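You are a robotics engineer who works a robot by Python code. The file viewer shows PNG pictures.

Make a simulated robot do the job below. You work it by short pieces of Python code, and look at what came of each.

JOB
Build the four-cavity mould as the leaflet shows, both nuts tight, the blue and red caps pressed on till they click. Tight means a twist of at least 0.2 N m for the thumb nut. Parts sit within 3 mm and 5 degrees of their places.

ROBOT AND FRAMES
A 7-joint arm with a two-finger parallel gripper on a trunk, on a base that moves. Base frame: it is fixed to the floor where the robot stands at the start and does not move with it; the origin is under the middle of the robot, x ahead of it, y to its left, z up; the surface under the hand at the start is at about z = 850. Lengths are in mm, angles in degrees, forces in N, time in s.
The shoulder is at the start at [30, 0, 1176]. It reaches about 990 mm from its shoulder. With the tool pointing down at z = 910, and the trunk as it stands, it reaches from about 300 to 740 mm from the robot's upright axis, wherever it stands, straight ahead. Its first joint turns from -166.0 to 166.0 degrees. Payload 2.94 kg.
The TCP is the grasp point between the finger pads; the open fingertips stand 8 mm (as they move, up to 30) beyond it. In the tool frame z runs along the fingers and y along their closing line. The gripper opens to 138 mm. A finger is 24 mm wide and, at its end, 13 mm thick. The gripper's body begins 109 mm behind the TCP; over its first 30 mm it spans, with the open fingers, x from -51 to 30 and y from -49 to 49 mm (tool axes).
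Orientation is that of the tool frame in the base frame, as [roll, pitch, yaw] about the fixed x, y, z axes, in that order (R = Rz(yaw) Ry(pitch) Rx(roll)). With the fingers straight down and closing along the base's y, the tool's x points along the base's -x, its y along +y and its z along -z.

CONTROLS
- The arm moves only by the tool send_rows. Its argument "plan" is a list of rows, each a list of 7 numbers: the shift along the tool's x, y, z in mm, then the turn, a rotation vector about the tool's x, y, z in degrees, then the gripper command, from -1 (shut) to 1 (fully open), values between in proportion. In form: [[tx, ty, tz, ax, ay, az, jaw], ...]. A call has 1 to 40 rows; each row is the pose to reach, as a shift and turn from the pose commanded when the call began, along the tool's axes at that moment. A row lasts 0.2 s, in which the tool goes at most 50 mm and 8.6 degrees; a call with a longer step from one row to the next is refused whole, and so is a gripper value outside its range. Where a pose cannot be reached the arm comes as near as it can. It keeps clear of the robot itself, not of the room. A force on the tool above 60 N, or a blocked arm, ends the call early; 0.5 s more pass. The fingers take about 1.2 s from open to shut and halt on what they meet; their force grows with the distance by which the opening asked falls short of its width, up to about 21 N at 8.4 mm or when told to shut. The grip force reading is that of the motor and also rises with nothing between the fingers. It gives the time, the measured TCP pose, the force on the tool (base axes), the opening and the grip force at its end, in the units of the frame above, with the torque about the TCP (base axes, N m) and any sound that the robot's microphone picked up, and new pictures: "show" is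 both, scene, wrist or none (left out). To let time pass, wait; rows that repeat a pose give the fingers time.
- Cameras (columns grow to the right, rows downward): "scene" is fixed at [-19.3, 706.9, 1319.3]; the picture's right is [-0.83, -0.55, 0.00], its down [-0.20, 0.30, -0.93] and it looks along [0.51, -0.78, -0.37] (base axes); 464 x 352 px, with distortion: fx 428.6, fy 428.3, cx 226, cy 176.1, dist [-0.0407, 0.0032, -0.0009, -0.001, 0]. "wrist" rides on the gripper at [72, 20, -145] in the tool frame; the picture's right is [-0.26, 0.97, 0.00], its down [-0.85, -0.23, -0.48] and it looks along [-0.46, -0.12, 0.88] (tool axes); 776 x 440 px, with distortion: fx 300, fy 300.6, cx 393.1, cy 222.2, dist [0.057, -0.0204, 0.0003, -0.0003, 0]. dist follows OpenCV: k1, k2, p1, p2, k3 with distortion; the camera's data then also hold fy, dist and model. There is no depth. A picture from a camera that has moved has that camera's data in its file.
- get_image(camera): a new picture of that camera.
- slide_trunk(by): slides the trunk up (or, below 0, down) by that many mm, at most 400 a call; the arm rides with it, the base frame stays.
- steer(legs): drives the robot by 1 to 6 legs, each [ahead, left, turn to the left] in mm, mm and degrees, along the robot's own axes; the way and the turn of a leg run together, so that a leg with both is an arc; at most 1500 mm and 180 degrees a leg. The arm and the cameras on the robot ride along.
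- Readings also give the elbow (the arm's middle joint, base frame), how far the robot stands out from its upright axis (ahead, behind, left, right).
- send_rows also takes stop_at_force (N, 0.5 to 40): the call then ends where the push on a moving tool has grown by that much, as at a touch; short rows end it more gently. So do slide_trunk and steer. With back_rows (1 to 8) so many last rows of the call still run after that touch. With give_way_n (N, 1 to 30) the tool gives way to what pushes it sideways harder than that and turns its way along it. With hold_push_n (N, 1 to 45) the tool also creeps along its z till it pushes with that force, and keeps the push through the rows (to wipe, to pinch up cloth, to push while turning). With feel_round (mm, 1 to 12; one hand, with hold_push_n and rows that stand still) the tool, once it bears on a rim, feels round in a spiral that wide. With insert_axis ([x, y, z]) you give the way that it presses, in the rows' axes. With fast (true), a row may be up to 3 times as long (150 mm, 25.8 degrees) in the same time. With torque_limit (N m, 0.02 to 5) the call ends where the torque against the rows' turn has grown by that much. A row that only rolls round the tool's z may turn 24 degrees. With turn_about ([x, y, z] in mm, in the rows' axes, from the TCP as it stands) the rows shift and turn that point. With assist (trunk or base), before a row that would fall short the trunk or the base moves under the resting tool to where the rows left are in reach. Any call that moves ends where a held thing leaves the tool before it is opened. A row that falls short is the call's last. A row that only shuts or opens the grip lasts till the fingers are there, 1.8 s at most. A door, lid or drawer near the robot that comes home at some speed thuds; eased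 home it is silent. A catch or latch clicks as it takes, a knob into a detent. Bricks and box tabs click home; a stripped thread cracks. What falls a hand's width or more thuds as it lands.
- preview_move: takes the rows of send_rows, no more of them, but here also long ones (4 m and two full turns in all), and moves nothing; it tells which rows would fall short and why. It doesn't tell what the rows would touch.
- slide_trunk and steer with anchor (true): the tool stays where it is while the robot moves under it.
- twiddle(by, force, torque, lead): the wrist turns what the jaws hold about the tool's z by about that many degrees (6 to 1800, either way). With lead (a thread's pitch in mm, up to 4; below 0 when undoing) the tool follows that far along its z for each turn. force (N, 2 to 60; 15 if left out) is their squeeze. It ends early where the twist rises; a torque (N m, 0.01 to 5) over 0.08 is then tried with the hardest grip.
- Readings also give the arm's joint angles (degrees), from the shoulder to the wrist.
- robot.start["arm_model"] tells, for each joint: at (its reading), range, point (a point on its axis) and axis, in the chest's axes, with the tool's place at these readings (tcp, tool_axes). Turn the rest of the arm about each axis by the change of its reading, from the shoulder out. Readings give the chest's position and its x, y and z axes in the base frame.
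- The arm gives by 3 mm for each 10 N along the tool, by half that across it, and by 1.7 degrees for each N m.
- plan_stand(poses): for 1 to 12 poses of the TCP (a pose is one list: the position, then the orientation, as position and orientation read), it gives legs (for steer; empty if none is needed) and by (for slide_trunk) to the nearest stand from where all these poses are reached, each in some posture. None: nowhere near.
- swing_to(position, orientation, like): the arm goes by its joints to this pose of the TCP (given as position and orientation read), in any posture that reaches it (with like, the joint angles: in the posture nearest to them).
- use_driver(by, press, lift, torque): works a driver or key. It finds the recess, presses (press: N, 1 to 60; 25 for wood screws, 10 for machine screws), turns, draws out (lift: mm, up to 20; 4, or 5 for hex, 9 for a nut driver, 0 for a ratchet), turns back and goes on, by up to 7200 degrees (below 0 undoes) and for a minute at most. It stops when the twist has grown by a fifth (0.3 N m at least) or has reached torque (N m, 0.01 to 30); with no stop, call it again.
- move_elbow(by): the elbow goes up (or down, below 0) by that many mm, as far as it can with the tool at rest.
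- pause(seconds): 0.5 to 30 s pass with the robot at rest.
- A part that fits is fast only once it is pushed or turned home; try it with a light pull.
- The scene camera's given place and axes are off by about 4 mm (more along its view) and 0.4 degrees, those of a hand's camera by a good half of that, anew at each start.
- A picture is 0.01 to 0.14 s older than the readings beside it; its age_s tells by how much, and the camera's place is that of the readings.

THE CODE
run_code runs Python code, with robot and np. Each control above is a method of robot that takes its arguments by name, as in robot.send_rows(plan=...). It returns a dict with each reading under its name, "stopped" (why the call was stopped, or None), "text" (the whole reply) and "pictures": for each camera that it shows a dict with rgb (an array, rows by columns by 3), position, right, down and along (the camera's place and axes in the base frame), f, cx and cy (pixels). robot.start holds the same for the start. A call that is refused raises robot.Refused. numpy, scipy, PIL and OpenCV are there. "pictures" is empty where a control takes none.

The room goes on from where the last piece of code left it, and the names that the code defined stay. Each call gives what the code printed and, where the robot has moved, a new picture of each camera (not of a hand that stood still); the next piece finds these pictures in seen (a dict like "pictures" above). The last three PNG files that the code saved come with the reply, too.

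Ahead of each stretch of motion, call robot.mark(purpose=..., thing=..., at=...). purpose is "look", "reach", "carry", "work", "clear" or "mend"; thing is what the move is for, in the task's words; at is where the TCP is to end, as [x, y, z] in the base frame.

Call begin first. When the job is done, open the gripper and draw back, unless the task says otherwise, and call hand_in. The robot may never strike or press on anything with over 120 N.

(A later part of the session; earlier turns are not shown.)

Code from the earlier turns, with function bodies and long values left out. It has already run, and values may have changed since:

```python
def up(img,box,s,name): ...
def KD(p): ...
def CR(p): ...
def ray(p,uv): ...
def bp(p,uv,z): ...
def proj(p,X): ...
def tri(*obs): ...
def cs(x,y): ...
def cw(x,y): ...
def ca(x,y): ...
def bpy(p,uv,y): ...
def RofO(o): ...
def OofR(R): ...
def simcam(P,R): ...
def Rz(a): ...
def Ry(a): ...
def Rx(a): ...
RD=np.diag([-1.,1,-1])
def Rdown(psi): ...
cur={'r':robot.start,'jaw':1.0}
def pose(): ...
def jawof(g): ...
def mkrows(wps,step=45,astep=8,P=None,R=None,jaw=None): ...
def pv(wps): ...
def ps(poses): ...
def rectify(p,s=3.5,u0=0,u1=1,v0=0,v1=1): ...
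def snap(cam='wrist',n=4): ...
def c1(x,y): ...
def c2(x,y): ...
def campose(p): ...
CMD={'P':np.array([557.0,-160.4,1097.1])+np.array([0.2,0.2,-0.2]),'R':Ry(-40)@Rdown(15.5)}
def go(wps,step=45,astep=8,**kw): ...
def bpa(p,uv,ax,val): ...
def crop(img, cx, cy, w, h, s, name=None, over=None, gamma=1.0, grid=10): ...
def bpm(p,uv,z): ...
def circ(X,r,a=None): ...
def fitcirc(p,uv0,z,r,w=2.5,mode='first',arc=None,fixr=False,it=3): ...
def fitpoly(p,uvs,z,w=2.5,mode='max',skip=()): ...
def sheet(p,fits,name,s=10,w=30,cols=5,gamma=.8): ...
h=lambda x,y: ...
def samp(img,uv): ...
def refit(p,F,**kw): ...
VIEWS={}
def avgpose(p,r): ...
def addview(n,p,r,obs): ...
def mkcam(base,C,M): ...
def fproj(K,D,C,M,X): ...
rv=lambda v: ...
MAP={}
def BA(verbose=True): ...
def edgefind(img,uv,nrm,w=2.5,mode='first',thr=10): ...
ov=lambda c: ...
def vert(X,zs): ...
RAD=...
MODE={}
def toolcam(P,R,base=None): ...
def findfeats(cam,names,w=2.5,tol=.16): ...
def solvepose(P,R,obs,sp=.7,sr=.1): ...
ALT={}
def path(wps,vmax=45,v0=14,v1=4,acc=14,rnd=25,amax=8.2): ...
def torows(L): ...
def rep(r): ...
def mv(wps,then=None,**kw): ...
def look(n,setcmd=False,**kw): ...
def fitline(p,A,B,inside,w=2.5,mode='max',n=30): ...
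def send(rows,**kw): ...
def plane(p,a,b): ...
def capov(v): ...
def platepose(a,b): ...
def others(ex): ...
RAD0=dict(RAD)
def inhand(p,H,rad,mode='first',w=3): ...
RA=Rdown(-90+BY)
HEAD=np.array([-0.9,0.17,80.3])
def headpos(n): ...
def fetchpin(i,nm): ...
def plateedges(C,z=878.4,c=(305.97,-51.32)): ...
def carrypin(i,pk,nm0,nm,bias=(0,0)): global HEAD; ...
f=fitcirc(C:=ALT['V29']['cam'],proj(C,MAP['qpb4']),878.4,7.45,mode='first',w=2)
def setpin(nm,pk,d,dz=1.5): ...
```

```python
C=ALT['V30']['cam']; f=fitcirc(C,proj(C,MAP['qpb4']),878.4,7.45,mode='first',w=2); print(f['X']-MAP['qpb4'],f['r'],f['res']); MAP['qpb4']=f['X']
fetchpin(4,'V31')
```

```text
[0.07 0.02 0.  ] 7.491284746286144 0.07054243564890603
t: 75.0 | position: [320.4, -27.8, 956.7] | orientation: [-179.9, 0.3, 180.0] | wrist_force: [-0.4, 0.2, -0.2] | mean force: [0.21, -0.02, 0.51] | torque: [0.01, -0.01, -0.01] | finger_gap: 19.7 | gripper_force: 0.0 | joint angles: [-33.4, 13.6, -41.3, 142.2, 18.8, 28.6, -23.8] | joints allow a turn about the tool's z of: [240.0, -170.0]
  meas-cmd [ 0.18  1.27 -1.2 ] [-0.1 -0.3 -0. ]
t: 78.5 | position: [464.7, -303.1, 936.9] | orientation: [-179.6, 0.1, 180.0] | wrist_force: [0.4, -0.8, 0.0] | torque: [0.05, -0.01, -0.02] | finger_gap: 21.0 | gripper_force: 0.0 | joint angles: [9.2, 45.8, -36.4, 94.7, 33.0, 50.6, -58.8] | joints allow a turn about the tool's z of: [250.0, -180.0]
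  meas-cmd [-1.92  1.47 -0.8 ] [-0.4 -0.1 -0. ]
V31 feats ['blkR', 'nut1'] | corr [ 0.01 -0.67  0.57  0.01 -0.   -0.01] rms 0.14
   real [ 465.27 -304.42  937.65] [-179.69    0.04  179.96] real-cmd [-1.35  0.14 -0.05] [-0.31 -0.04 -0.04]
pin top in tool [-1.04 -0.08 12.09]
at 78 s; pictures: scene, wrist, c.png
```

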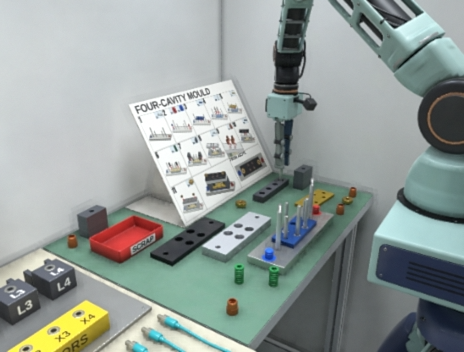

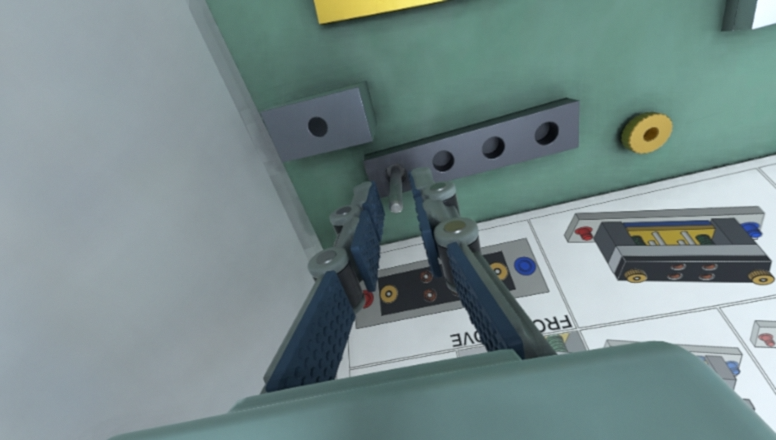

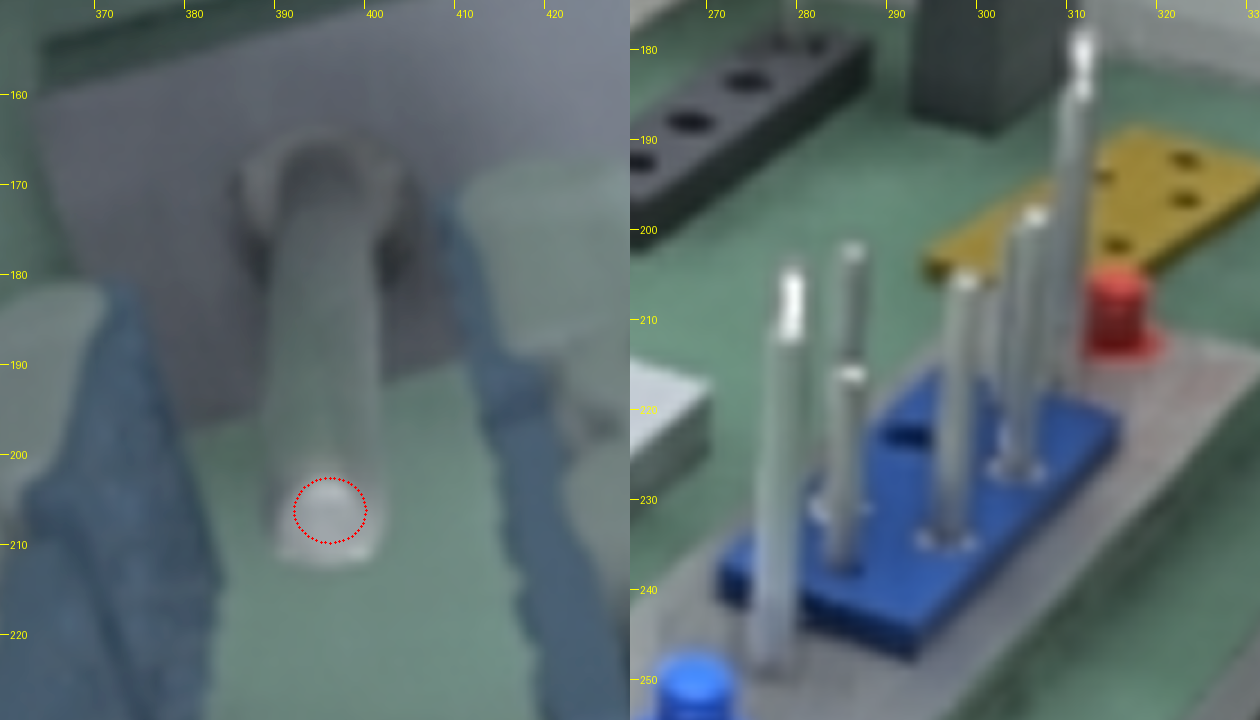

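```python
v=ALT['V31']; top=v['Rt'].T@(MAP['pin4']-v['Pt'])
r=send([[0,0,0,0,0,0,-1]]); assert 5<r['finger_gap']<10
HEAD=np.array([top[0],0.0,top[2]+67.5]); pk='qpb4'
T=np.r_[MAP[pk][:2]-(RD@HEAD)[:2]+[-.4,.4],878.4+2.7+4.5+HEAD[2]]
robot.mark(purpose='carry',thing='ejector pin 4',at=[float(T[0]),float(T[1]),956.])
P=CMD['P']
mv([(P+[0,0,22],None,None,12),(P+[0,0,58],None),((395,T[1]-12,994),None),(T+[4,0,22],None),(T,None,None,8)],rnd=12,v1=2.5)
C=look('V32'); ALT['V32']=VIEWS.pop('V32'); X=headpos('V32'); print('off',X-MAP[pk])
crop(C['rgb'],400,170,110,80,9,'c.png',gamma=.7,over=[(proj(C,circ(MAP[pk],7.45)),(255,0,0))])
plateedges(C,c=(305.8,-50.3))
```

```text
t: 79.2 | position: [465.2, -303.2, 937.0] | orientation: [-179.6, 0.1, 180.0] | wrist_force: [-0.2, -0.2, 0.1] | mean force: [0.18, 0.31, -0.01] | torque: [0.02, 0.01, -0.01] | finger_gap: 8.1 | gripper_force: 21.1 | joint angles: [9.2, 45.8, -36.3, 94.6, 33.0, 50.6, -58.7] | joints allow a turn about the tool's z of: [250.0, -180.0]
  meas-cmd [-1.42  1.37 -0.7 ] [-0.4 -0.1 -0. ]
t: 82.5 | position: [317.1, -68.8, 966.2] | orientation: [-179.9, 0.0, -180.0] | wrist_force: [-0.6, 0.8, -0.7] | torque: [0.01, 0.0, -0.02] | finger_gap: 8.1 | gripper_force: 20.8 | joint angles: [-29.6, 13.6, -46.0, 141.1, 19.1, 30.7, -32.1] | joints allow a turn about the tool's z of: [250.0, -160.0]
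  meas-cmd [-1.27  1.18  1.01] [-0.1  0.   0. ]
V32 feats ['kL', 'k1', 'k2', 'k3', 'k4', 'gL', 'g1', 'g2', 'g3', 'g4', 'yL', 'yR', 'y1', 'y2', 'y3', 'y4', 'blkR', 'shortL top', 'nut1'] | corr [-0.69 -0.01  0.07  0.   -0.    0.05] rms 0.32
   real [316.76 -69.77 965.44] [-179.92    0.01  179.99] real-cmd [-1.6   0.21  0.25] [-0.08 -0.01 -0.01]
  head [317.79 -70.22 885.85] r 6.74 e 0.12 tool [-1.01 -0.34 79.6 ]
off [-2.02  0.15  7.45]
   front [281.09 -50.28 878.4 ]
   left [297.3    9.47 878.4 ]
   right [ 297.44 -108.74  878.4 ]
at 83 s; pictures: scene, wrist, c.png
```

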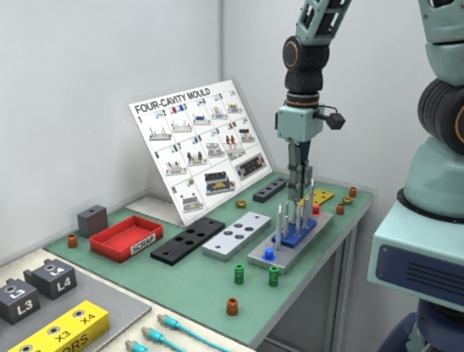

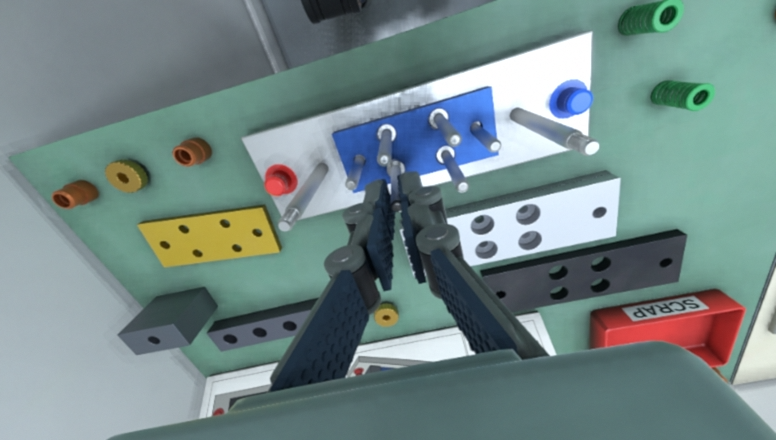

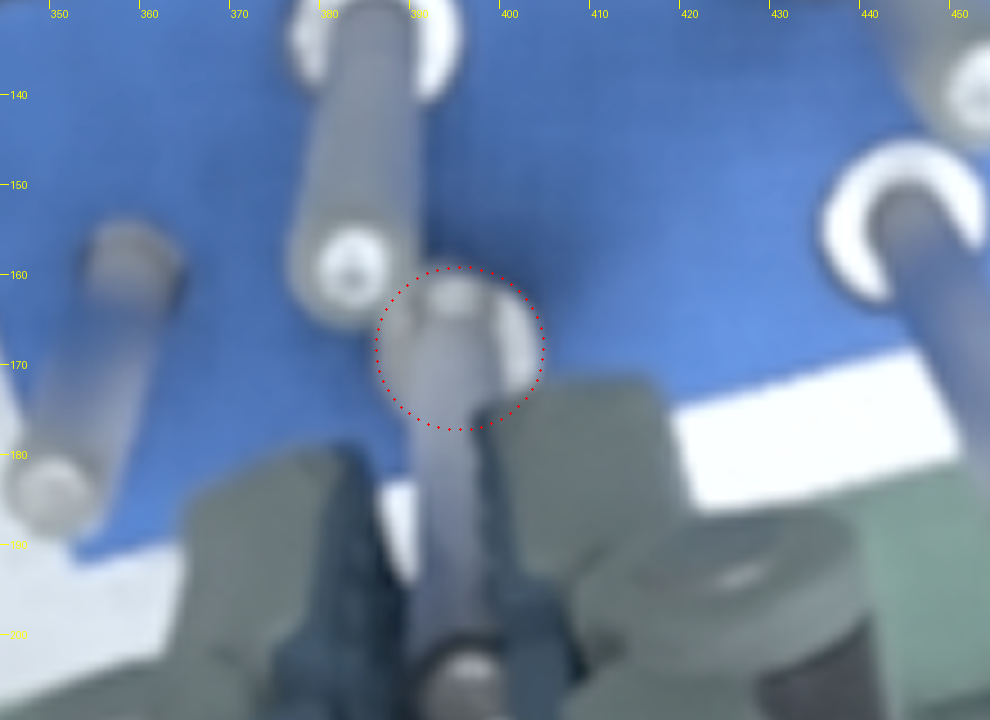

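```python
setpin('V33','qpb4',(1.7,-.3),dz=1.3)
```

```text
t: 84.5 | position: [318.8, -69.2, 956.0] | orientation: [-179.9, 0.0, -179.9] | wrist_force: [-0.9, 1.2, 0.8] | torque: [-0.01, -0.02, 0.01] | finger_gap: 8.1 | gripper_force: 21.3 | joint angles: [-27.5, 15.5, -43.9, 140.9, 21.9, 29.5, -34.7] | joints allow a turn about the tool's z of: [250.0, -220.0] | stopped in row 8: the force on the tool changed by as much as was asked; the commanded pose now lies on the row's line, as far along as the tool got
  meas-cmd [-1.27  1.08  0.  ] [-0.1 -0.   0.1]
V33 feats ['kL', 'k1', 'k3', 'k4', 'gL', 'g1', 'g2', 'g3', 'g4', 'yL', 'yR', 'y1', 'y2', 'y3', 'y4', 'blkR', 'shortR top', 'shortL top', 'nut1'] | corr [ 0.35 -0.04  0.16  0.04 -0.03 -0.04] rms 0.52
   real [319.3  -70.38 957.02] [-179.93    0.06 -179.93] real-cmd [-0.77 -0.1   1.02] [-0.07 -0.06  0.07]
  head [320.2  -70.7  877.43] r 6.75 e 0.14 tool [-0.81 -0.22 79.59]
[ 0.39 -0.32 -0.97]
at 85 s; pictures: scene, wrist, c.png
```

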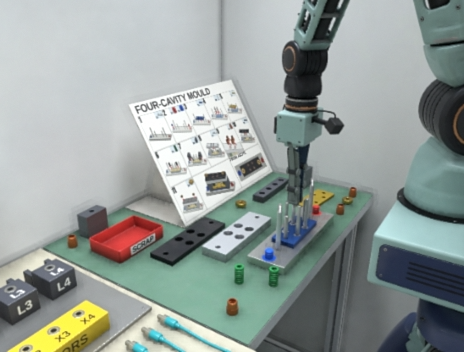

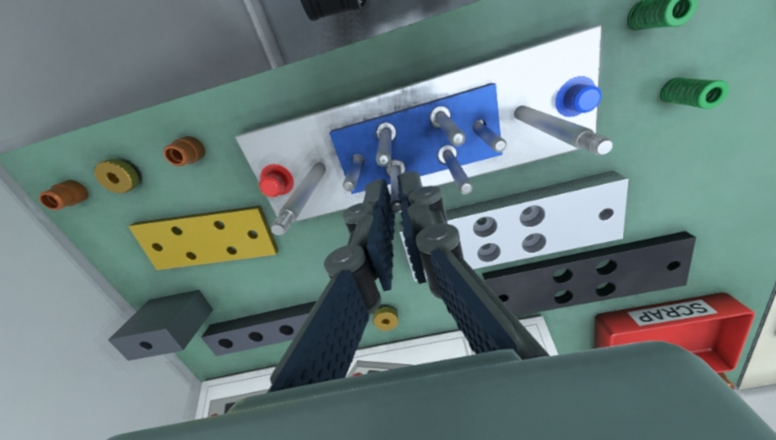

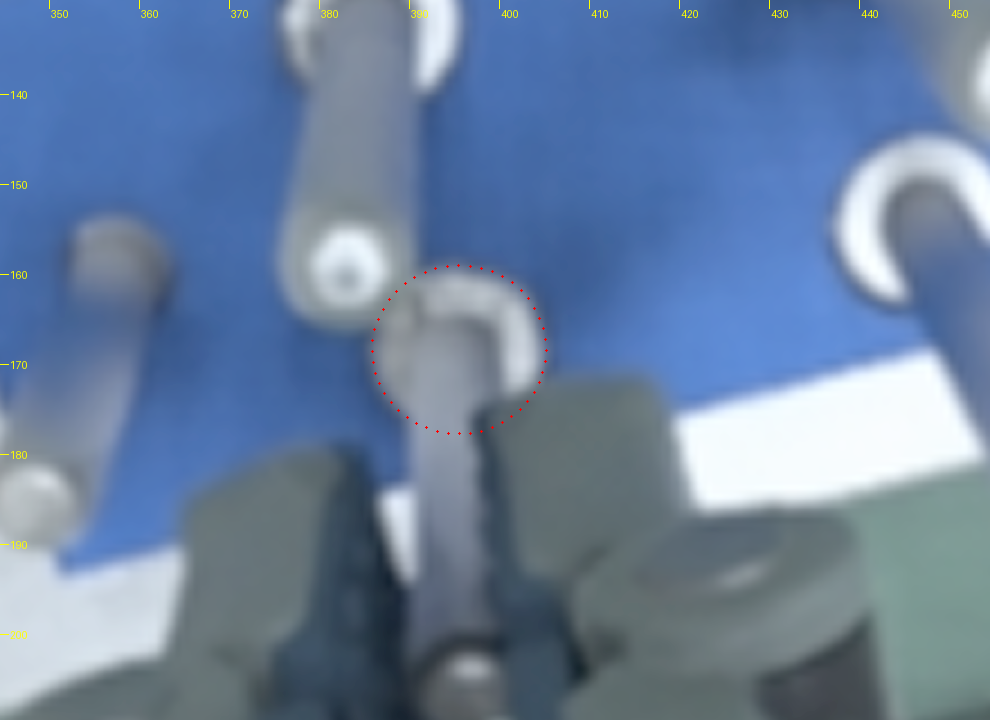

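```python
CMD['P'][2]+=.6
for nm in ('V29','V30','V32','V33'):
    C=ALT[nm]['cam']
    for k in ('qpb1','qpb2','qpb3'):
        if k=='qpb2' and nm in('V29','V30'): continue
        X=np.r_[MAP[k][:2],944.6]
        try: f=fitcirc(C,proj(C,X),944.6,2.25,mode=('max',(1,1,1)),w=2.5); print(nm,k,f['X'],'r %.2f e %.2f'%(f['r'],f['res']))
        except Exception as e: print(nm,k,e)
c,yw=platepose('yL','yR'); print(c,yw)
Rg=Rdown(-90+yw); G=np.r_[c[:2],881.8]
robot.mark(purpose='clear',thing='ejector pin 4',at=[322,-71,1000])
send([[0,0,0,0,0,0,jawof(20)]]); P=CMD['P']
robot.mark(purpose='reach',thing='yellow plate',at=list(map(float,G)))
r=mv([(P+[0,0,30],None,None,16),(P+[10,-5,62],None),(G+[5,25,125],Rg,jawof(62)),(G+[0,0,70],Rg),(G+[0,0,14],Rg)],rnd=16,v1=3)
C=look('V34',show='a.png')
```

```text
V29 qpb1 [291.71 -30.08 944.6 ] r 2.13 e 0.18
V29 qpb3 [292.03 -70.48 944.6 ] r 2.76 e 0.16
V30 qpb1 [291.77 -30.14 944.6 ] r 2.16 e 0.29
V30 qpb3 [292.09 -70.5  944.6 ] r 2.86 e 0.16
V32 qpb1 [291.63 -29.83 944.6 ] r 2.33 e 0.07
V32 qpb2 [320.06 -29.98 944.6 ] r 2.76 e 0.42
V32 qpb3 [291.96 -70.03 944.6 ] r 2.17 e 0.22
V33 qpb1 [291.56 -29.88 944.6 ] r 2.31 e 0.10
V33 qpb2 [320.21 -29.97 944.6 ] r 2.89 e 0.23
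V33 qpb3 [292.05 -70.03 944.6 ] r 2.15 e 0.17
[ 346.93 -263.6   857.88] -6.904428406318055
t: 85.1 | position: [318.7, -69.2, 956.0] | orientation: [-179.9, 0.0, -179.9] | wrist_force: [0.3, -0.6, 0.0] | mean force: [0.41, -0.12, 0.34] | torque: [0.01, -0.02, -0.01] | finger_gap: 20.1 | gripper_force: 0.1 | joint angles: [-27.5, 15.5, -43.9, 140.9, 21.9, 29.5, -34.7] | joints allow a turn about the tool's z of: [250.0, -220.0]
  meas-cmd [-1.37  1.08 -0.6 ] [-0.1 -0.   0.1]
t: 89.6 | position: [345.8, -263.1, 899.8] | orientation: [179.9, 0.1, 83.1] | wrist_force: [-0.7, 0.4, -0.6] | torque: [0.02, 0.01, 0.01] | finger_gap: 61.0 | gripper_force: 0.1 | joint angles: [0.7, 42.5, -47.2, 120.8, 51.3, 39.5, 13.7] | joints allow a turn about the tool's z of: [170.0, -280.0]
  meas-cmd [-1.13  0.5   4.  ] [-0.11 -0.09  0.  ]
V34 feats ['yL', 'yR', 'y1', 'y2', 'y3', 'y4'] | corr [-0.43 -0.09 -0.08  0.01  0.01  0.07] rms 0.4
   real [ 345.22 -263.61  899.46] [179.9    0.06  83.14] real-cmd [-1.71 -0.01  3.66] [-0.07 -0.09  0.04]
at 90 s; pictures: scene, wrist, a.png
```

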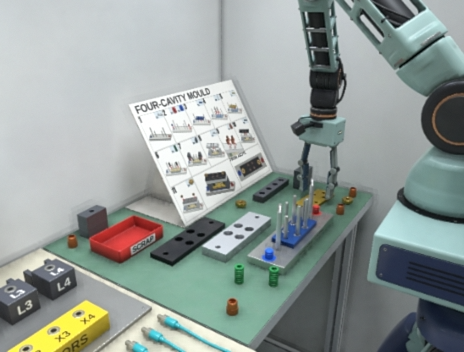

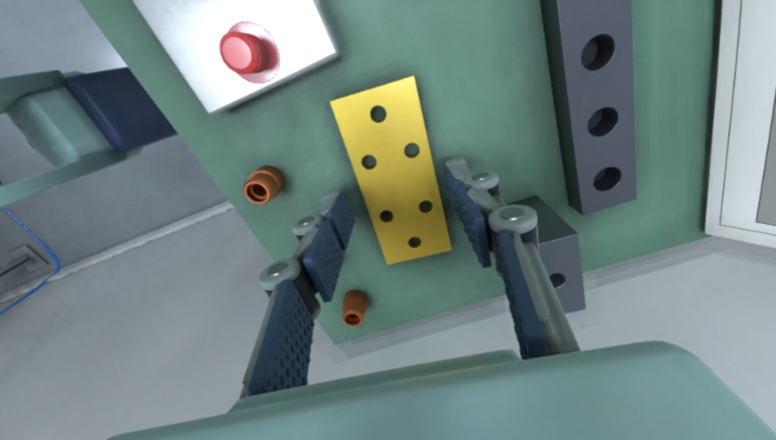

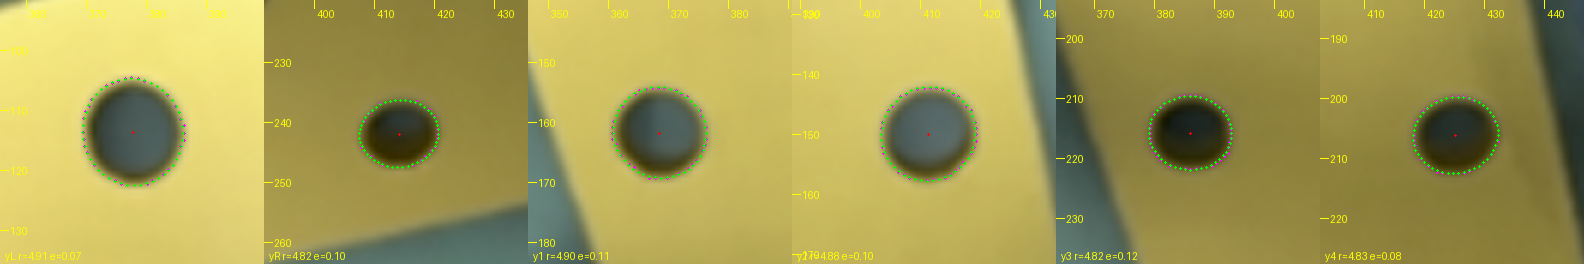

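```python
r=mv([(G+[.6,0,-.3],Rg)],vmax=7,v0=6,v1=2.5)
C=look('V35'); ALT['V35']=VIEWS.pop('V35')
```

```text
t: 90.6 | position: [346.0, -261.8, 883.8] | orientation: [179.9, 0.1, 83.1] | wrist_force: [-0.1, 1.2, 0.4] | torque: [0.03, 0.0, 0.0] | finger_gap: 61.0 | gripper_force: 0.1 | joint angles: [2.3, 44.1, -45.0, 120.6, 53.3, 37.8, 12.3] | joints allow a turn about the tool's z of: [170.0, -280.0]
  meas-cmd [-1.53  1.8   2.3 ] [-0.11 -0.09  0.  ]
V35 feats ['yL', 'yR', 'y1', 'y2', 'y3', 'y4'] | corr [ 0.18 -0.54 -0.08  0.01  0.    0.05] rms 0.45
   real [ 346.25 -263.04  884.05] [179.9    0.04  83.14] real-cmd [-1.29  0.56  2.55] [-0.05 -0.09  0.05]
at 91 s; pictures: scene, wrist
```

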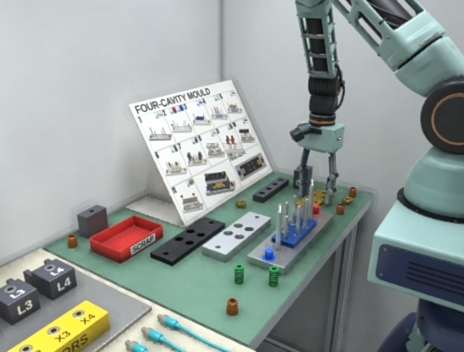

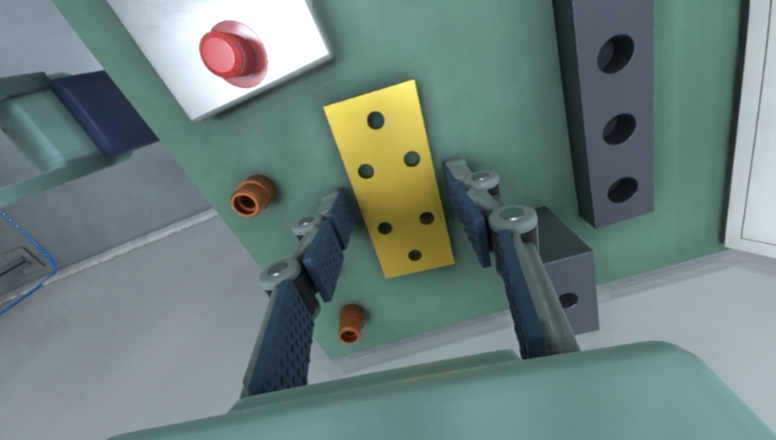

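```python
def sync(nm,g=1.0):
    v=VIEWS.get(nm) or ALT[nm]; CMD['P']=CMD['P']+g*(v['Pt']-CMD['P'])
sync('V35')
r=mv([(G+[0,0,-.2],Rg)],vmax=3,v1=3,then=[-1])
YEL=['yL','yR','y1','y2','y3','y4']
C=look('V36',names=YEL); ALT['V36']=v=VIEWS.pop('V36')
RAD0.update({k:4.85 for k in YEL})
zt=v['Pt'][2]-857.9
H0={k:np.r_[(v['Rt'].T@(MAP[k]-v['Pt']))[:2],zt] for k in YEL}
HY=inhand(v['p'],H0,RAD0); print(np.linalg.norm(HY['yL']-HY['yR']))
for k in YEL: RAD.pop(k)
```

```text
t: 91.8 | position: [347.8, -262.4, 880.8] | orientation: [179.9, 0.1, 83.1] | wrist_force: [0.1, -0.6, 0.1] | torque: [0.05, -0.07, -0.04] | finger_gap: 49.8 | gripper_force: 20.5 | joint angles: [2.6, 44.5, -44.6, 120.3, 53.6, 37.7, 12.2] | joints allow a turn about the tool's z of: [170.0, -280.0]
  meas-cmd [ 0.87  1.2  -0.8 ] [-0.11 -0.09  0.  ]
V36 feats ['yL', 'yR', 'y1', 'y2', 'y3', 'y4'] | corr [-0.89 -0.88  0.52  0.    0.01  0.07] rms 0.43
   real [ 346.74 -264.31  881.43] [179.92   0.06  83.14] real-cmd [-0.2  -0.71 -0.17] [-0.07 -0.07  0.05]
   yL [46.68  0.2  23.53] d [-0.07  0.08  0.  ] r 4.90 e 0.07
   yR [-45.19   0.06  23.53] d [0.05 0.02 0.  ] r 4.79 e 0.08
   y1 [ 20.77 -13.81  23.53] d [ 0.07 -0.02  0.  ] r 4.85 e 0.09
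   y2 [20.76 14.16 23.53] d [0.06 0.01 0.  ] r 4.88 e 0.07
   y3 [-19.26 -13.89  23.53] d [ 0.07 -0.03  0.  ] r 4.83 e 0.10
   y4 [-19.32  14.09  23.53] d [-0.07 -0.03  0.  ] r 4.87 e 0.08
91.87946543321478
at 92 s; pictures: scene, wrist
```

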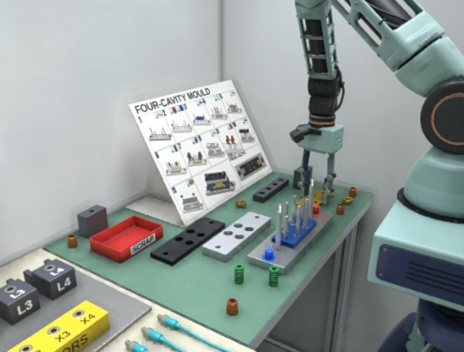

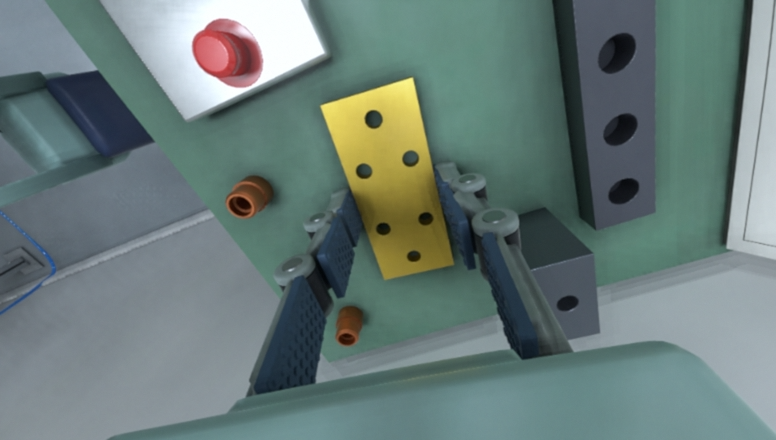

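```python
hc=(HY['yL']+HY['yR'])/2
T=np.r_[np.array([306.1,-50.6])-(RA@hc)[:2],980.5]
robot.mark(purpose='carry',thing='yellow plate',at=[float(T[0]),float(T[1]),909.5])
P=CMD['P']
r=mv([(P+[0,0,40],None),(P+[-4,22,140],None),(np.r_[T[:2],1022],RA),(T,RA,None,10)],rnd=18,v1=2.5)
C=look('V37',show='a.png'); ALT['V37']=v=VIEWS.pop('V37')
inhand(v['p'],HY,RAD0,w=2)
PIN={'y1':(291.7,-30.0),'y2':(320.1,-30.0),'y3':(292.0,-70.2),'y4':(320.1,-70.6),'yL':MAP['shortL top'][:2],'yR':MAP['shortR top'][:2]}
for k in PIN: print(k,(v['Pt']+v['Rt']@HY[k])-np.r_[PIN[k],944.6])
crop(C['rgb'],395,170,220,240,5,'c.png',gamma=.8)
```

```text
t: 95.3 | position: [307.2, -51.8, 979.0] | orientation: [179.8, 0.0, 90.1] | wrist_force: [0.3, -0.7, -1.7] | torque: [-0.03, 0.02, -0.02] | finger_gap: 49.8 | gripper_force: 20.6 | joint angles: [-60.1, 19.2, -76.5, 143.1, 32.5, 36.6, 47.2] | joints allow a turn about the tool's z of: [160.0, -250.0]
  meas-cmd [ 1.23 -0.45 -1.5 ] [ 0.   -0.2   0.01]
V37 feats ['kR', 'gR', 'g3', 'g4', 'nut2', 'nut1'] | corr [-0.   -0.57  0.33 -0.05  0.02  0.02] rms 0.42
   real [306.08 -52.18 980.06] [179.87   0.01  90.08] real-cmd [ 0.11 -0.83 -0.44] [-0.01 -0.13 -0.02]
   yL [46.62  0.23 23.53] d [-0.06  0.03  0.  ] r 4.92 e 0.08
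   yR [-45.39   0.04  23.53] d [-0.19 -0.02  0.  ] r 4.72 e 0.11
   y1 [ 20.67 -13.77  23.53] d [-0.1   0.04  0.  ] r 4.83 e 0.12
   y2 [20.69 14.19 23.53] d [-0.06  0.03  0.  ] r 4.89 e 0.09
   y3 [-19.61 -13.99  23.53] d [-0.35 -0.1   0.  ] r 4.66 e 0.28
   y4 [-19.46  14.1   23.53] d [-0.14  0.01  0.  ] r 4.79 e 0.15
y1 [ 0.59 -1.43 11.9 ]
y2 [ 0.16 -1.41 11.96]
y3 [ 0.27 -1.26 11.91]
y4 [ 0.14 -0.89 11.97]
yL [-0.25 -0.23 11.93]
yR [-0.37 -0.09 11.94]
at 95 s; pictures: scene, wrist, a.png, c.png
```

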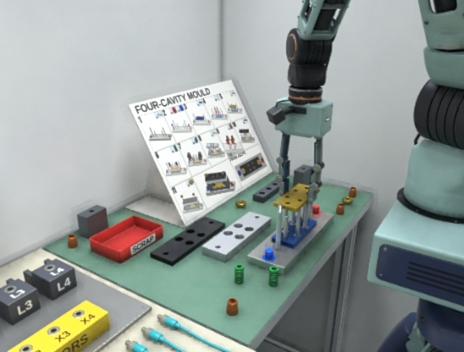

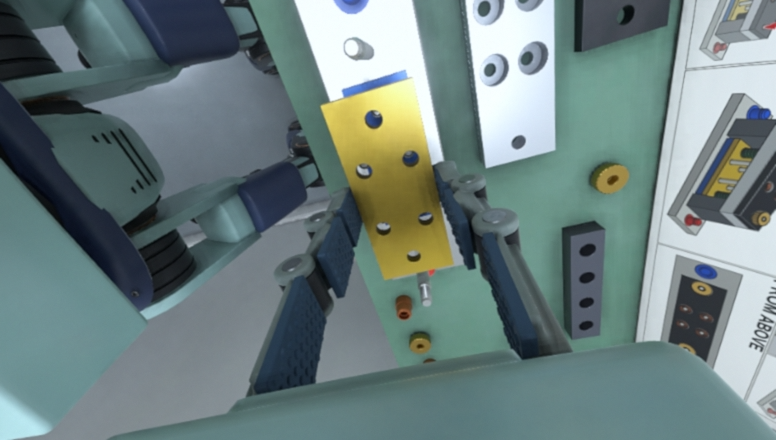

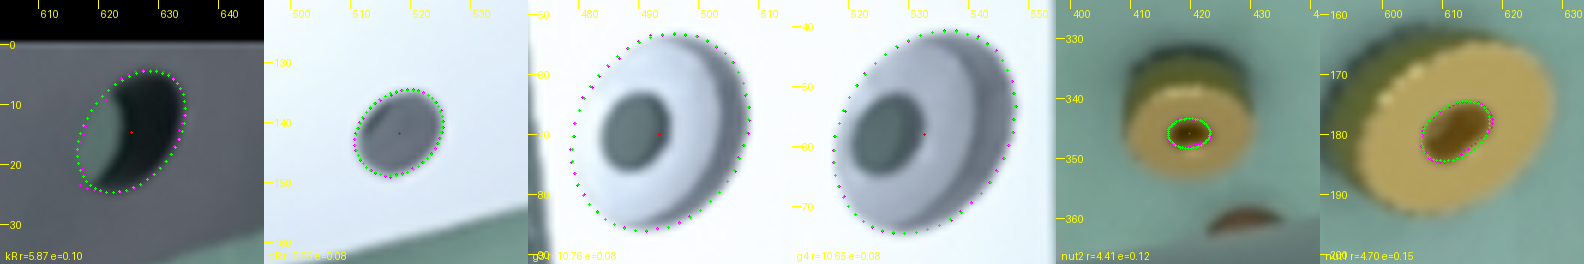

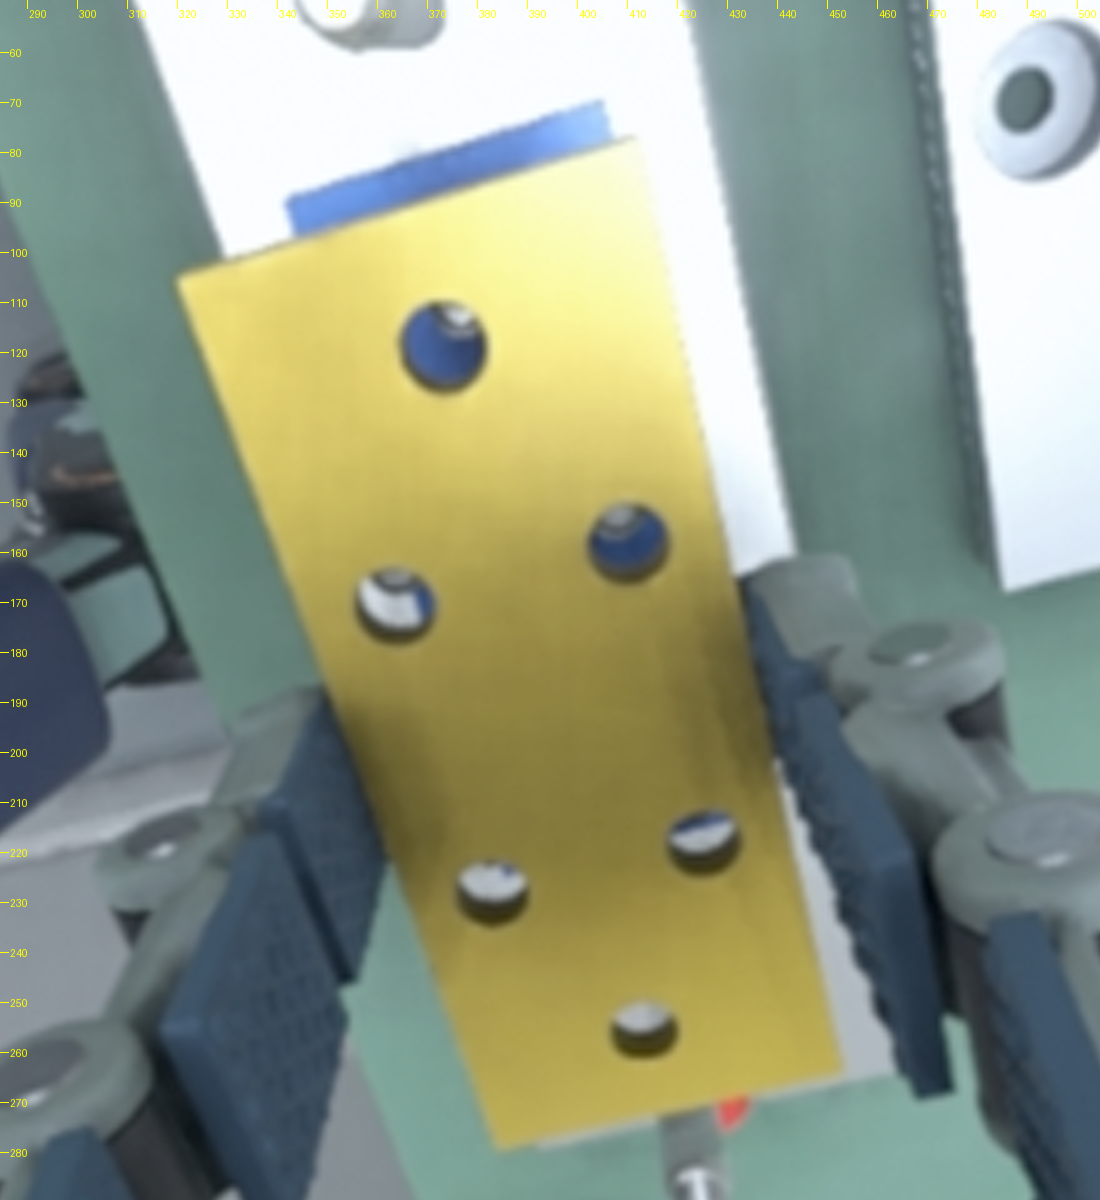

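```python
P=CMD['P']+[-.1,.7,0]
r=mv([(P+[0,0,-2],None,None,2),(P+[0,0,-12],None,None,2.5),(np.r_[P[:2],962],None,None,5),(np.r_[P[:2],953],None,None,3.5),(np.r_[P[:2],914],None,None,5),(np.r_[P[:2],905],None,None,2.5)],vmax=5,v0=2,rnd=0,stop_at_force=7)
C=look('V38'); ALT['V38']=v=VIEWS.pop('V38')
inhand(v['p'],{k:HY[k] for k in ('yL','y1','y2')},RAD0,w=1.5)
print(v['Pt']+v['Rt']@hc)
```

```text
t: 99.8 | position: [306.1, -50.5, 909.2] | orientation: [179.8, 0.0, 90.1] | wrist_force: [0.1, 0.1, -1.7] | torque: [-0.03, -0.04, -0.06] | finger_gap: 49.8 | gripper_force: 20.4 | joint angles: [-35.9, 27.7, -50.1, 144.9, 53.8, 26.3, 28.5] | joints allow a turn about the tool's z of: [160.0, -320.0] | stopped in row 20: the force on the tool changed by as much as was asked; the commanded pose now lies on the row's line, as far along as the tool got
  meas-cmd [ 0.23  0.15 -0.  ] [ 0.   -0.2   0.01]
V38 feats ['gR', 'g3', 'g4', 'shortL top'] | corr [ 0.19  0.04  0.32  0.04 -0.01  0.02] rms 0.15
   real [305.56 -51.2  909.81] [179.83  -0.07  90.12] real-cmd [-0.31 -0.55  0.6 ] [ 0.07 -0.17  0.03]
   yL [45.87  0.01 23.53] d [-0.82 -0.19  0.  ] r 5.48 e 0.57
   y1 [ 20.46 -14.19  23.53] d [-0.32 -0.38  0.  ] r 5.13 e 0.39
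   y2 [20.25 14.21 23.53] d [-0.5   0.05  0.  ] r 5.34 e 0.41
[305.76 -50.42 886.28]
at 100 s; pictures: scene, wrist
```

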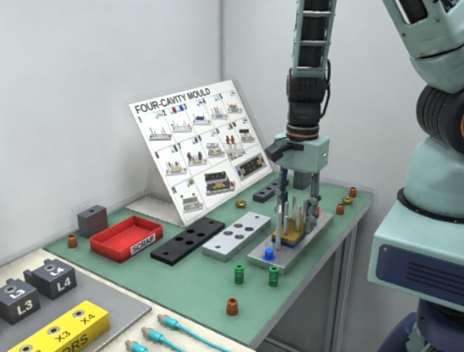

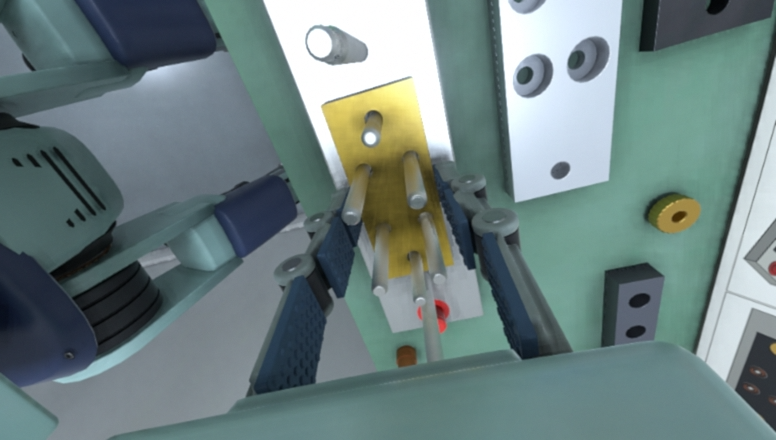

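```python
C4=VIEWS['V4']['cam']
for k in ('spring1','spring2'):
    f=fitcirc(C4,proj(C4,MAP[k]),MAP[k][2],9,mode=('max',(-1,1,-.5)),w=3,arc=(100,260)); print(k,MAP[k],f['X'],f['r'],f['res'])
RAD['spring2']=5.2; MODE['spring2']=('max',(-1,-1,-1)); RAD['spring1']=5.2; MODE['spring1']=MODE['spring2']
RAD['longL top']=3.0; MODE['longL top']=('max',(1,1,1))
print(robot.preview_move(plan=torows([(np.array([290,100,1000.]),RA,0),(np.r_[MAP['spring2'][:2],897],RA,0)])[-1:])['text'])
sync('V38',.7)
robot.mark(purpose='clear',thing='yellow plate',at=[306,-50,1000])
send([[0,0,0,0,0,0,jawof(60)]]); P=CMD['P']
G=np.r_[MAP['spring1'][:2],897.]
robot.mark(purpose='reach',thing='spring 1',at=list(map(float,G)))
r=mv([(P+[0,0,60],None),(P+[0,15,108],None),(G+[-3,-25,115],RA,jawof(32)),(G+[0,0,55],RA),(G,RA,None,14)],rnd=16,v1=3)
C=look('V39',show='a.png'); ALT['V39']=v=VIEWS.pop('V39')
print(v['Rt'].T@(MAP['spring1']-v['Pt']))
crop(C['rgb'],395,190,120,100,9,'c.png',gamma=.8,over=[(proj(C,circ(MAP['spring1'],5.2)),(255,0,0))])
```

```text
spring1 [326.1  142.24 883.56] [326.28 142.37 883.56] 8.466215105350752 0.15596644187270892
spring2 [270.07 114.56 883.56] [270.33 114.68 883.56] 8.488219533625257 0.18811974556314046
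would fall short: row 1 (row 1: joint 4 at its end (1 is at the shoulder); short by 117.0 mm and 0.0 degrees; another posture of the arm reaches the last pose; with assist the robot looks for a place from which the rows are in reach)
t: 100.4 | position: [306.0, -50.5, 909.2] | orientation: [179.8, 0.0, 90.0] | wrist_force: [-0.1, 0.2, -0.3] | mean force: [-0.39, -0.3, -0.01] | torque: [0.0, -0.03, -0.01] | finger_gap: 59.2 | gripper_force: 0.1 | joint angles: [-35.9, 27.7, -50.1, 144.9, 53.8, 26.3, 28.6] | joints allow a turn about the tool's z of: [160.0, -320.0]
  meas-cmd [ 0.35  0.53 -0.42] [ 0.   -0.2  -0.09]
t: 103.8 | position: [328.7, 142.8, 899.3] | orientation: [180.0, 0.2, 90.0] | wrist_force: [0.4, 0.0, -0.5] | torque: [-0.01, 0.0, 0.0] | finger_gap: 32.0 | gripper_force: 0.1 | joint angles: [-71.6, 37.1, -51.7, 135.7, 58.3, 33.5, 62.9] | joints allow a turn about the tool's z of: [120.0, -350.0]
  meas-cmd [2.6  0.56 2.3 ] [-0.2  -0.   -0.09]
V39 feats ['kL', 'kR', 'k1', 'k3', 'gL', 'g2'] | corr [-0.37 -0.48 -0.21 -0.01  0.06  0.03] rms 0.32
   real [327.88 142.27 898.66] [-179.97    0.21   90.04] real-cmd [1.78 0.03 1.66] [-0.21  0.03 -0.05]
[ 0.02 -1.77 15.09]
at 104 s; pictures: scene, wrist, a.png, c.png
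```

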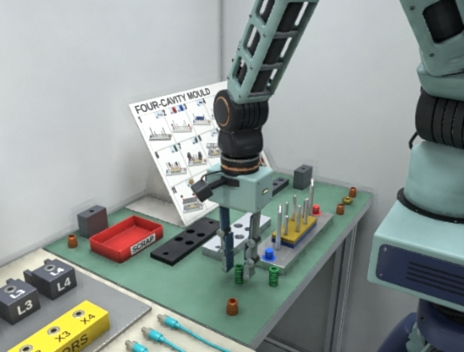

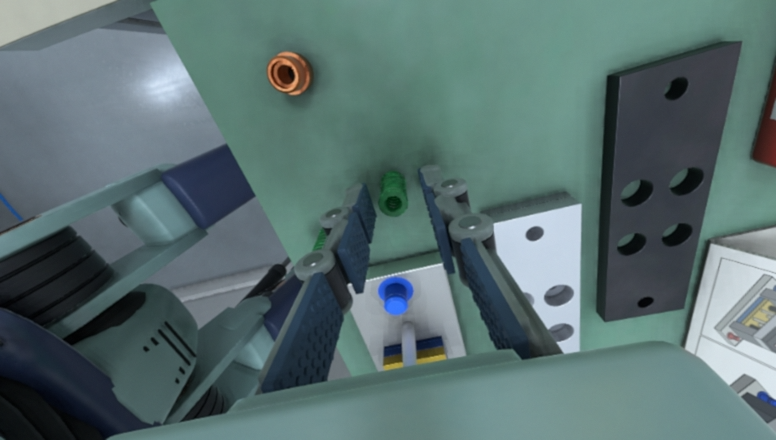

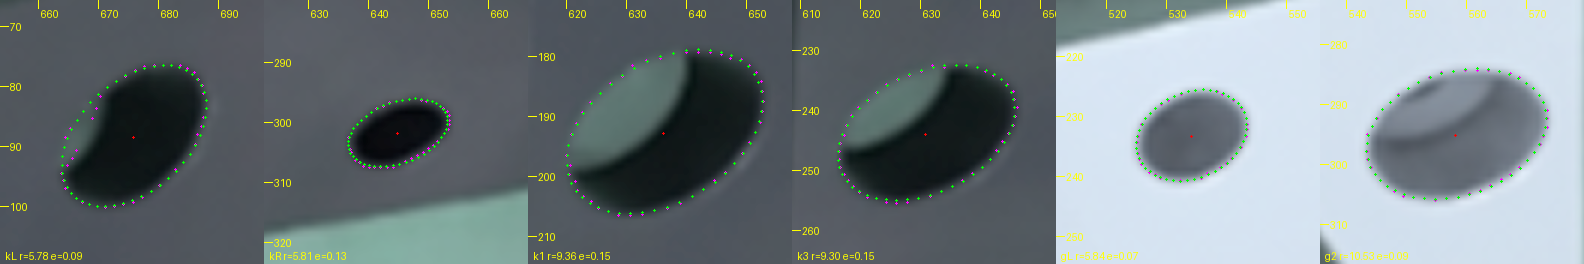

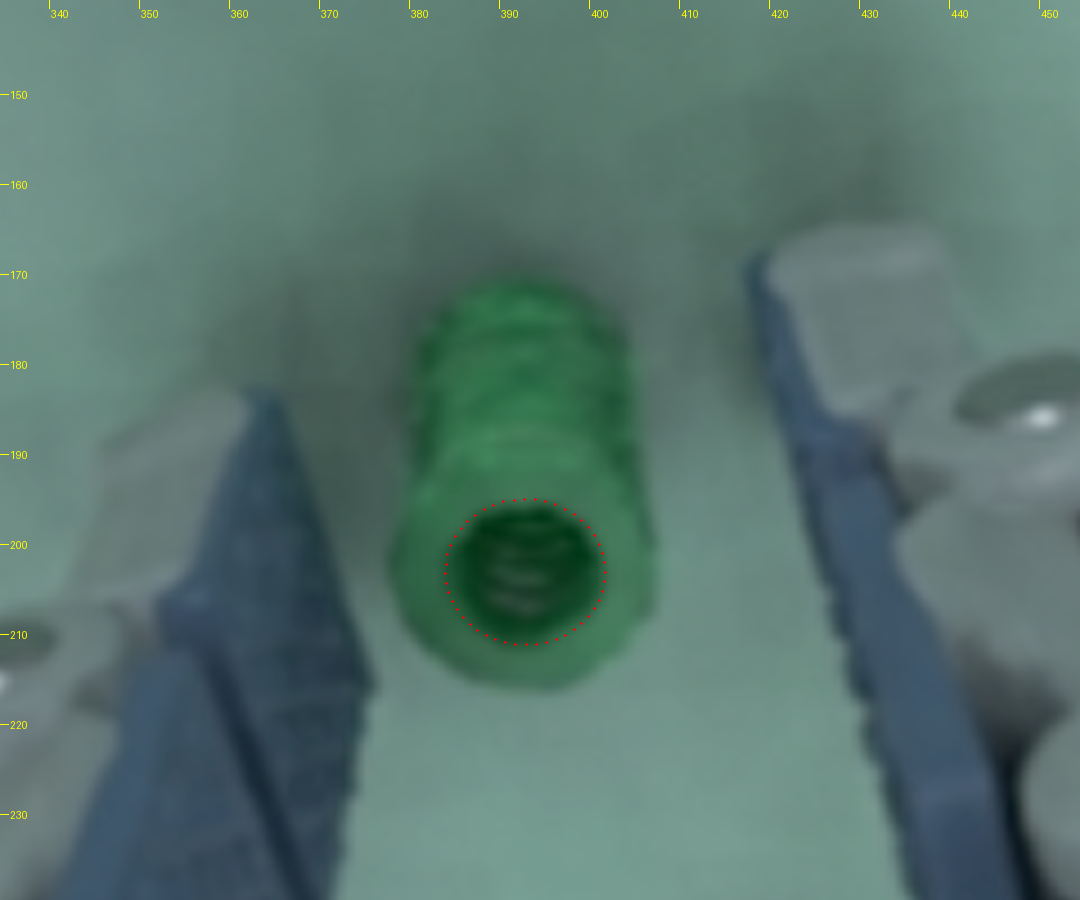

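```python
RAD.pop('spring1')
for tgt in [(270,114.6,897),(270,114.6,905)]:
    print(robot.preview_move(plan=torows([(np.array([300,130,1000.]),RA,0),(np.array([270,114.6,1000.]),RA,0),(np.array(tgt),RA,0)]))['text'])
sync('V39',.8)
r=mv([(np.r_[MAP['spring1'][:2],897.5],RA)],vmax=3,v1=3,then=[-1]); assert 14<r['finger_gap']<20
C=look('V40'); ALT['V40']=v=VIEWS.pop('V40')
DK=('max',(-1,-1,-1))
HS=inhand(v['p'],{'s':np.array([0,0,v['Pt'][2]-883.56])},{'s':5.2},mode=DK)['s']
T=np.r_[MAP['shortR top'][:2]-(RA@HS)[:2],927.8+3.5+33.3+HS[2]]
robot.mark(purpose='carry',thing='spring 1',at=[float(T[0]),float(T[1]),934.])
P=CMD['P']
r=mv([(P+[0,0,50],None),(P+[0,-30,135],None),(np.r_[T[:2],1030],RA),(T,RA,None,10)],rnd=18,v1=2.5)
C=look('V41',show='a.png'); ALT['V41']=v=VIEWS.pop('V41')
H=inhand(v['p'],{'s':HS},{'s':5.2},mode=DK,w=2)['s']
print('bottom-post',v['Pt']+v['Rt']@(H+[0,0,33.3])-MAP['shortR top'])
crop(C['rgb'],395,170,140,140,7,'c.png',gamma=.8,over=[(proj(C,circ(MAP['shortR top'],2.25)),(255,0,0)),(proj(C,circ(v['Pt']+v['Rt']@(H+[0,0,33.3]),8.5)),(255,255,0))])
```

```text
every row is in reach
every row is in reach
t: 104.7 | position: [325.7, 142.7, 897.6] | orientation: [179.9, 0.2, 90.1] | wrist_force: [0.1, 0.2, 0.2] | torque: [-0.02, -0.01, -0.01] | finger_gap: 17.6 | gripper_force: 20.6 | joint angles: [-71.6, 37.0, -51.4, 135.9, 58.5, 33.2, 62.7] | joints allow a turn about the tool's z of: [120.0, -350.0]
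  meas-cmd [-0.4   0.46  0.1 ] [-0.2  -0.1   0.01]
V40 feats ['kL', 'kR', 'k1', 'k2', 'k3', 'k4', 'gL', 'g2', 'g4'] | corr [0.54 0.1  0.07 0.01 0.   0.04] rms 0.34
   real [326.3  142.59 897.58] [179.97   0.18  90.05] real-cmd [0.2  0.35 0.08] [-0.18 -0.03 -0.04]
   s [-0.68  0.34 14.02] d [-0.68  0.34  0.  ] r 5.08 e 0.25
t: 108.3 | position: [305.6, -96.9, 978.5] | orientation: [180.0, 0.2, 90.1] | wrist_force: [-0.2, 0.0, -0.9] | torque: [-0.04, 0.01, -0.01] | finger_gap: 17.6 | gripper_force: 20.9 | joint angles: [-41.7, 15.6, -65.1, 141.2, 25.1, 34.7, 46.2] | joints allow a turn about the tool's z of: [170.0, -240.0]
  meas-cmd [-0.68 -0.29 -0.12] [-0.2  -0.    0.01]
V41 feats ['gR', 'shortL top', 'nut2', 'nut1'] | corr [0.11 0.12 0.24 0.01 0.02 0.07] rms 0.4
   real [305.42 -96.83 978.63] [179.98   0.17  90.14] real-cmd [-0.86 -0.22  0.01] [-0.17 -0.02  0.05]
   s [-0.64  0.24 14.02] d [ 0.04 -0.1   0.  ] r 5.05 e 0.19
bottom-post [-0.94 -0.33  3.32]
at 108 s; pictures: scene, wrist, a.png, c.png
```

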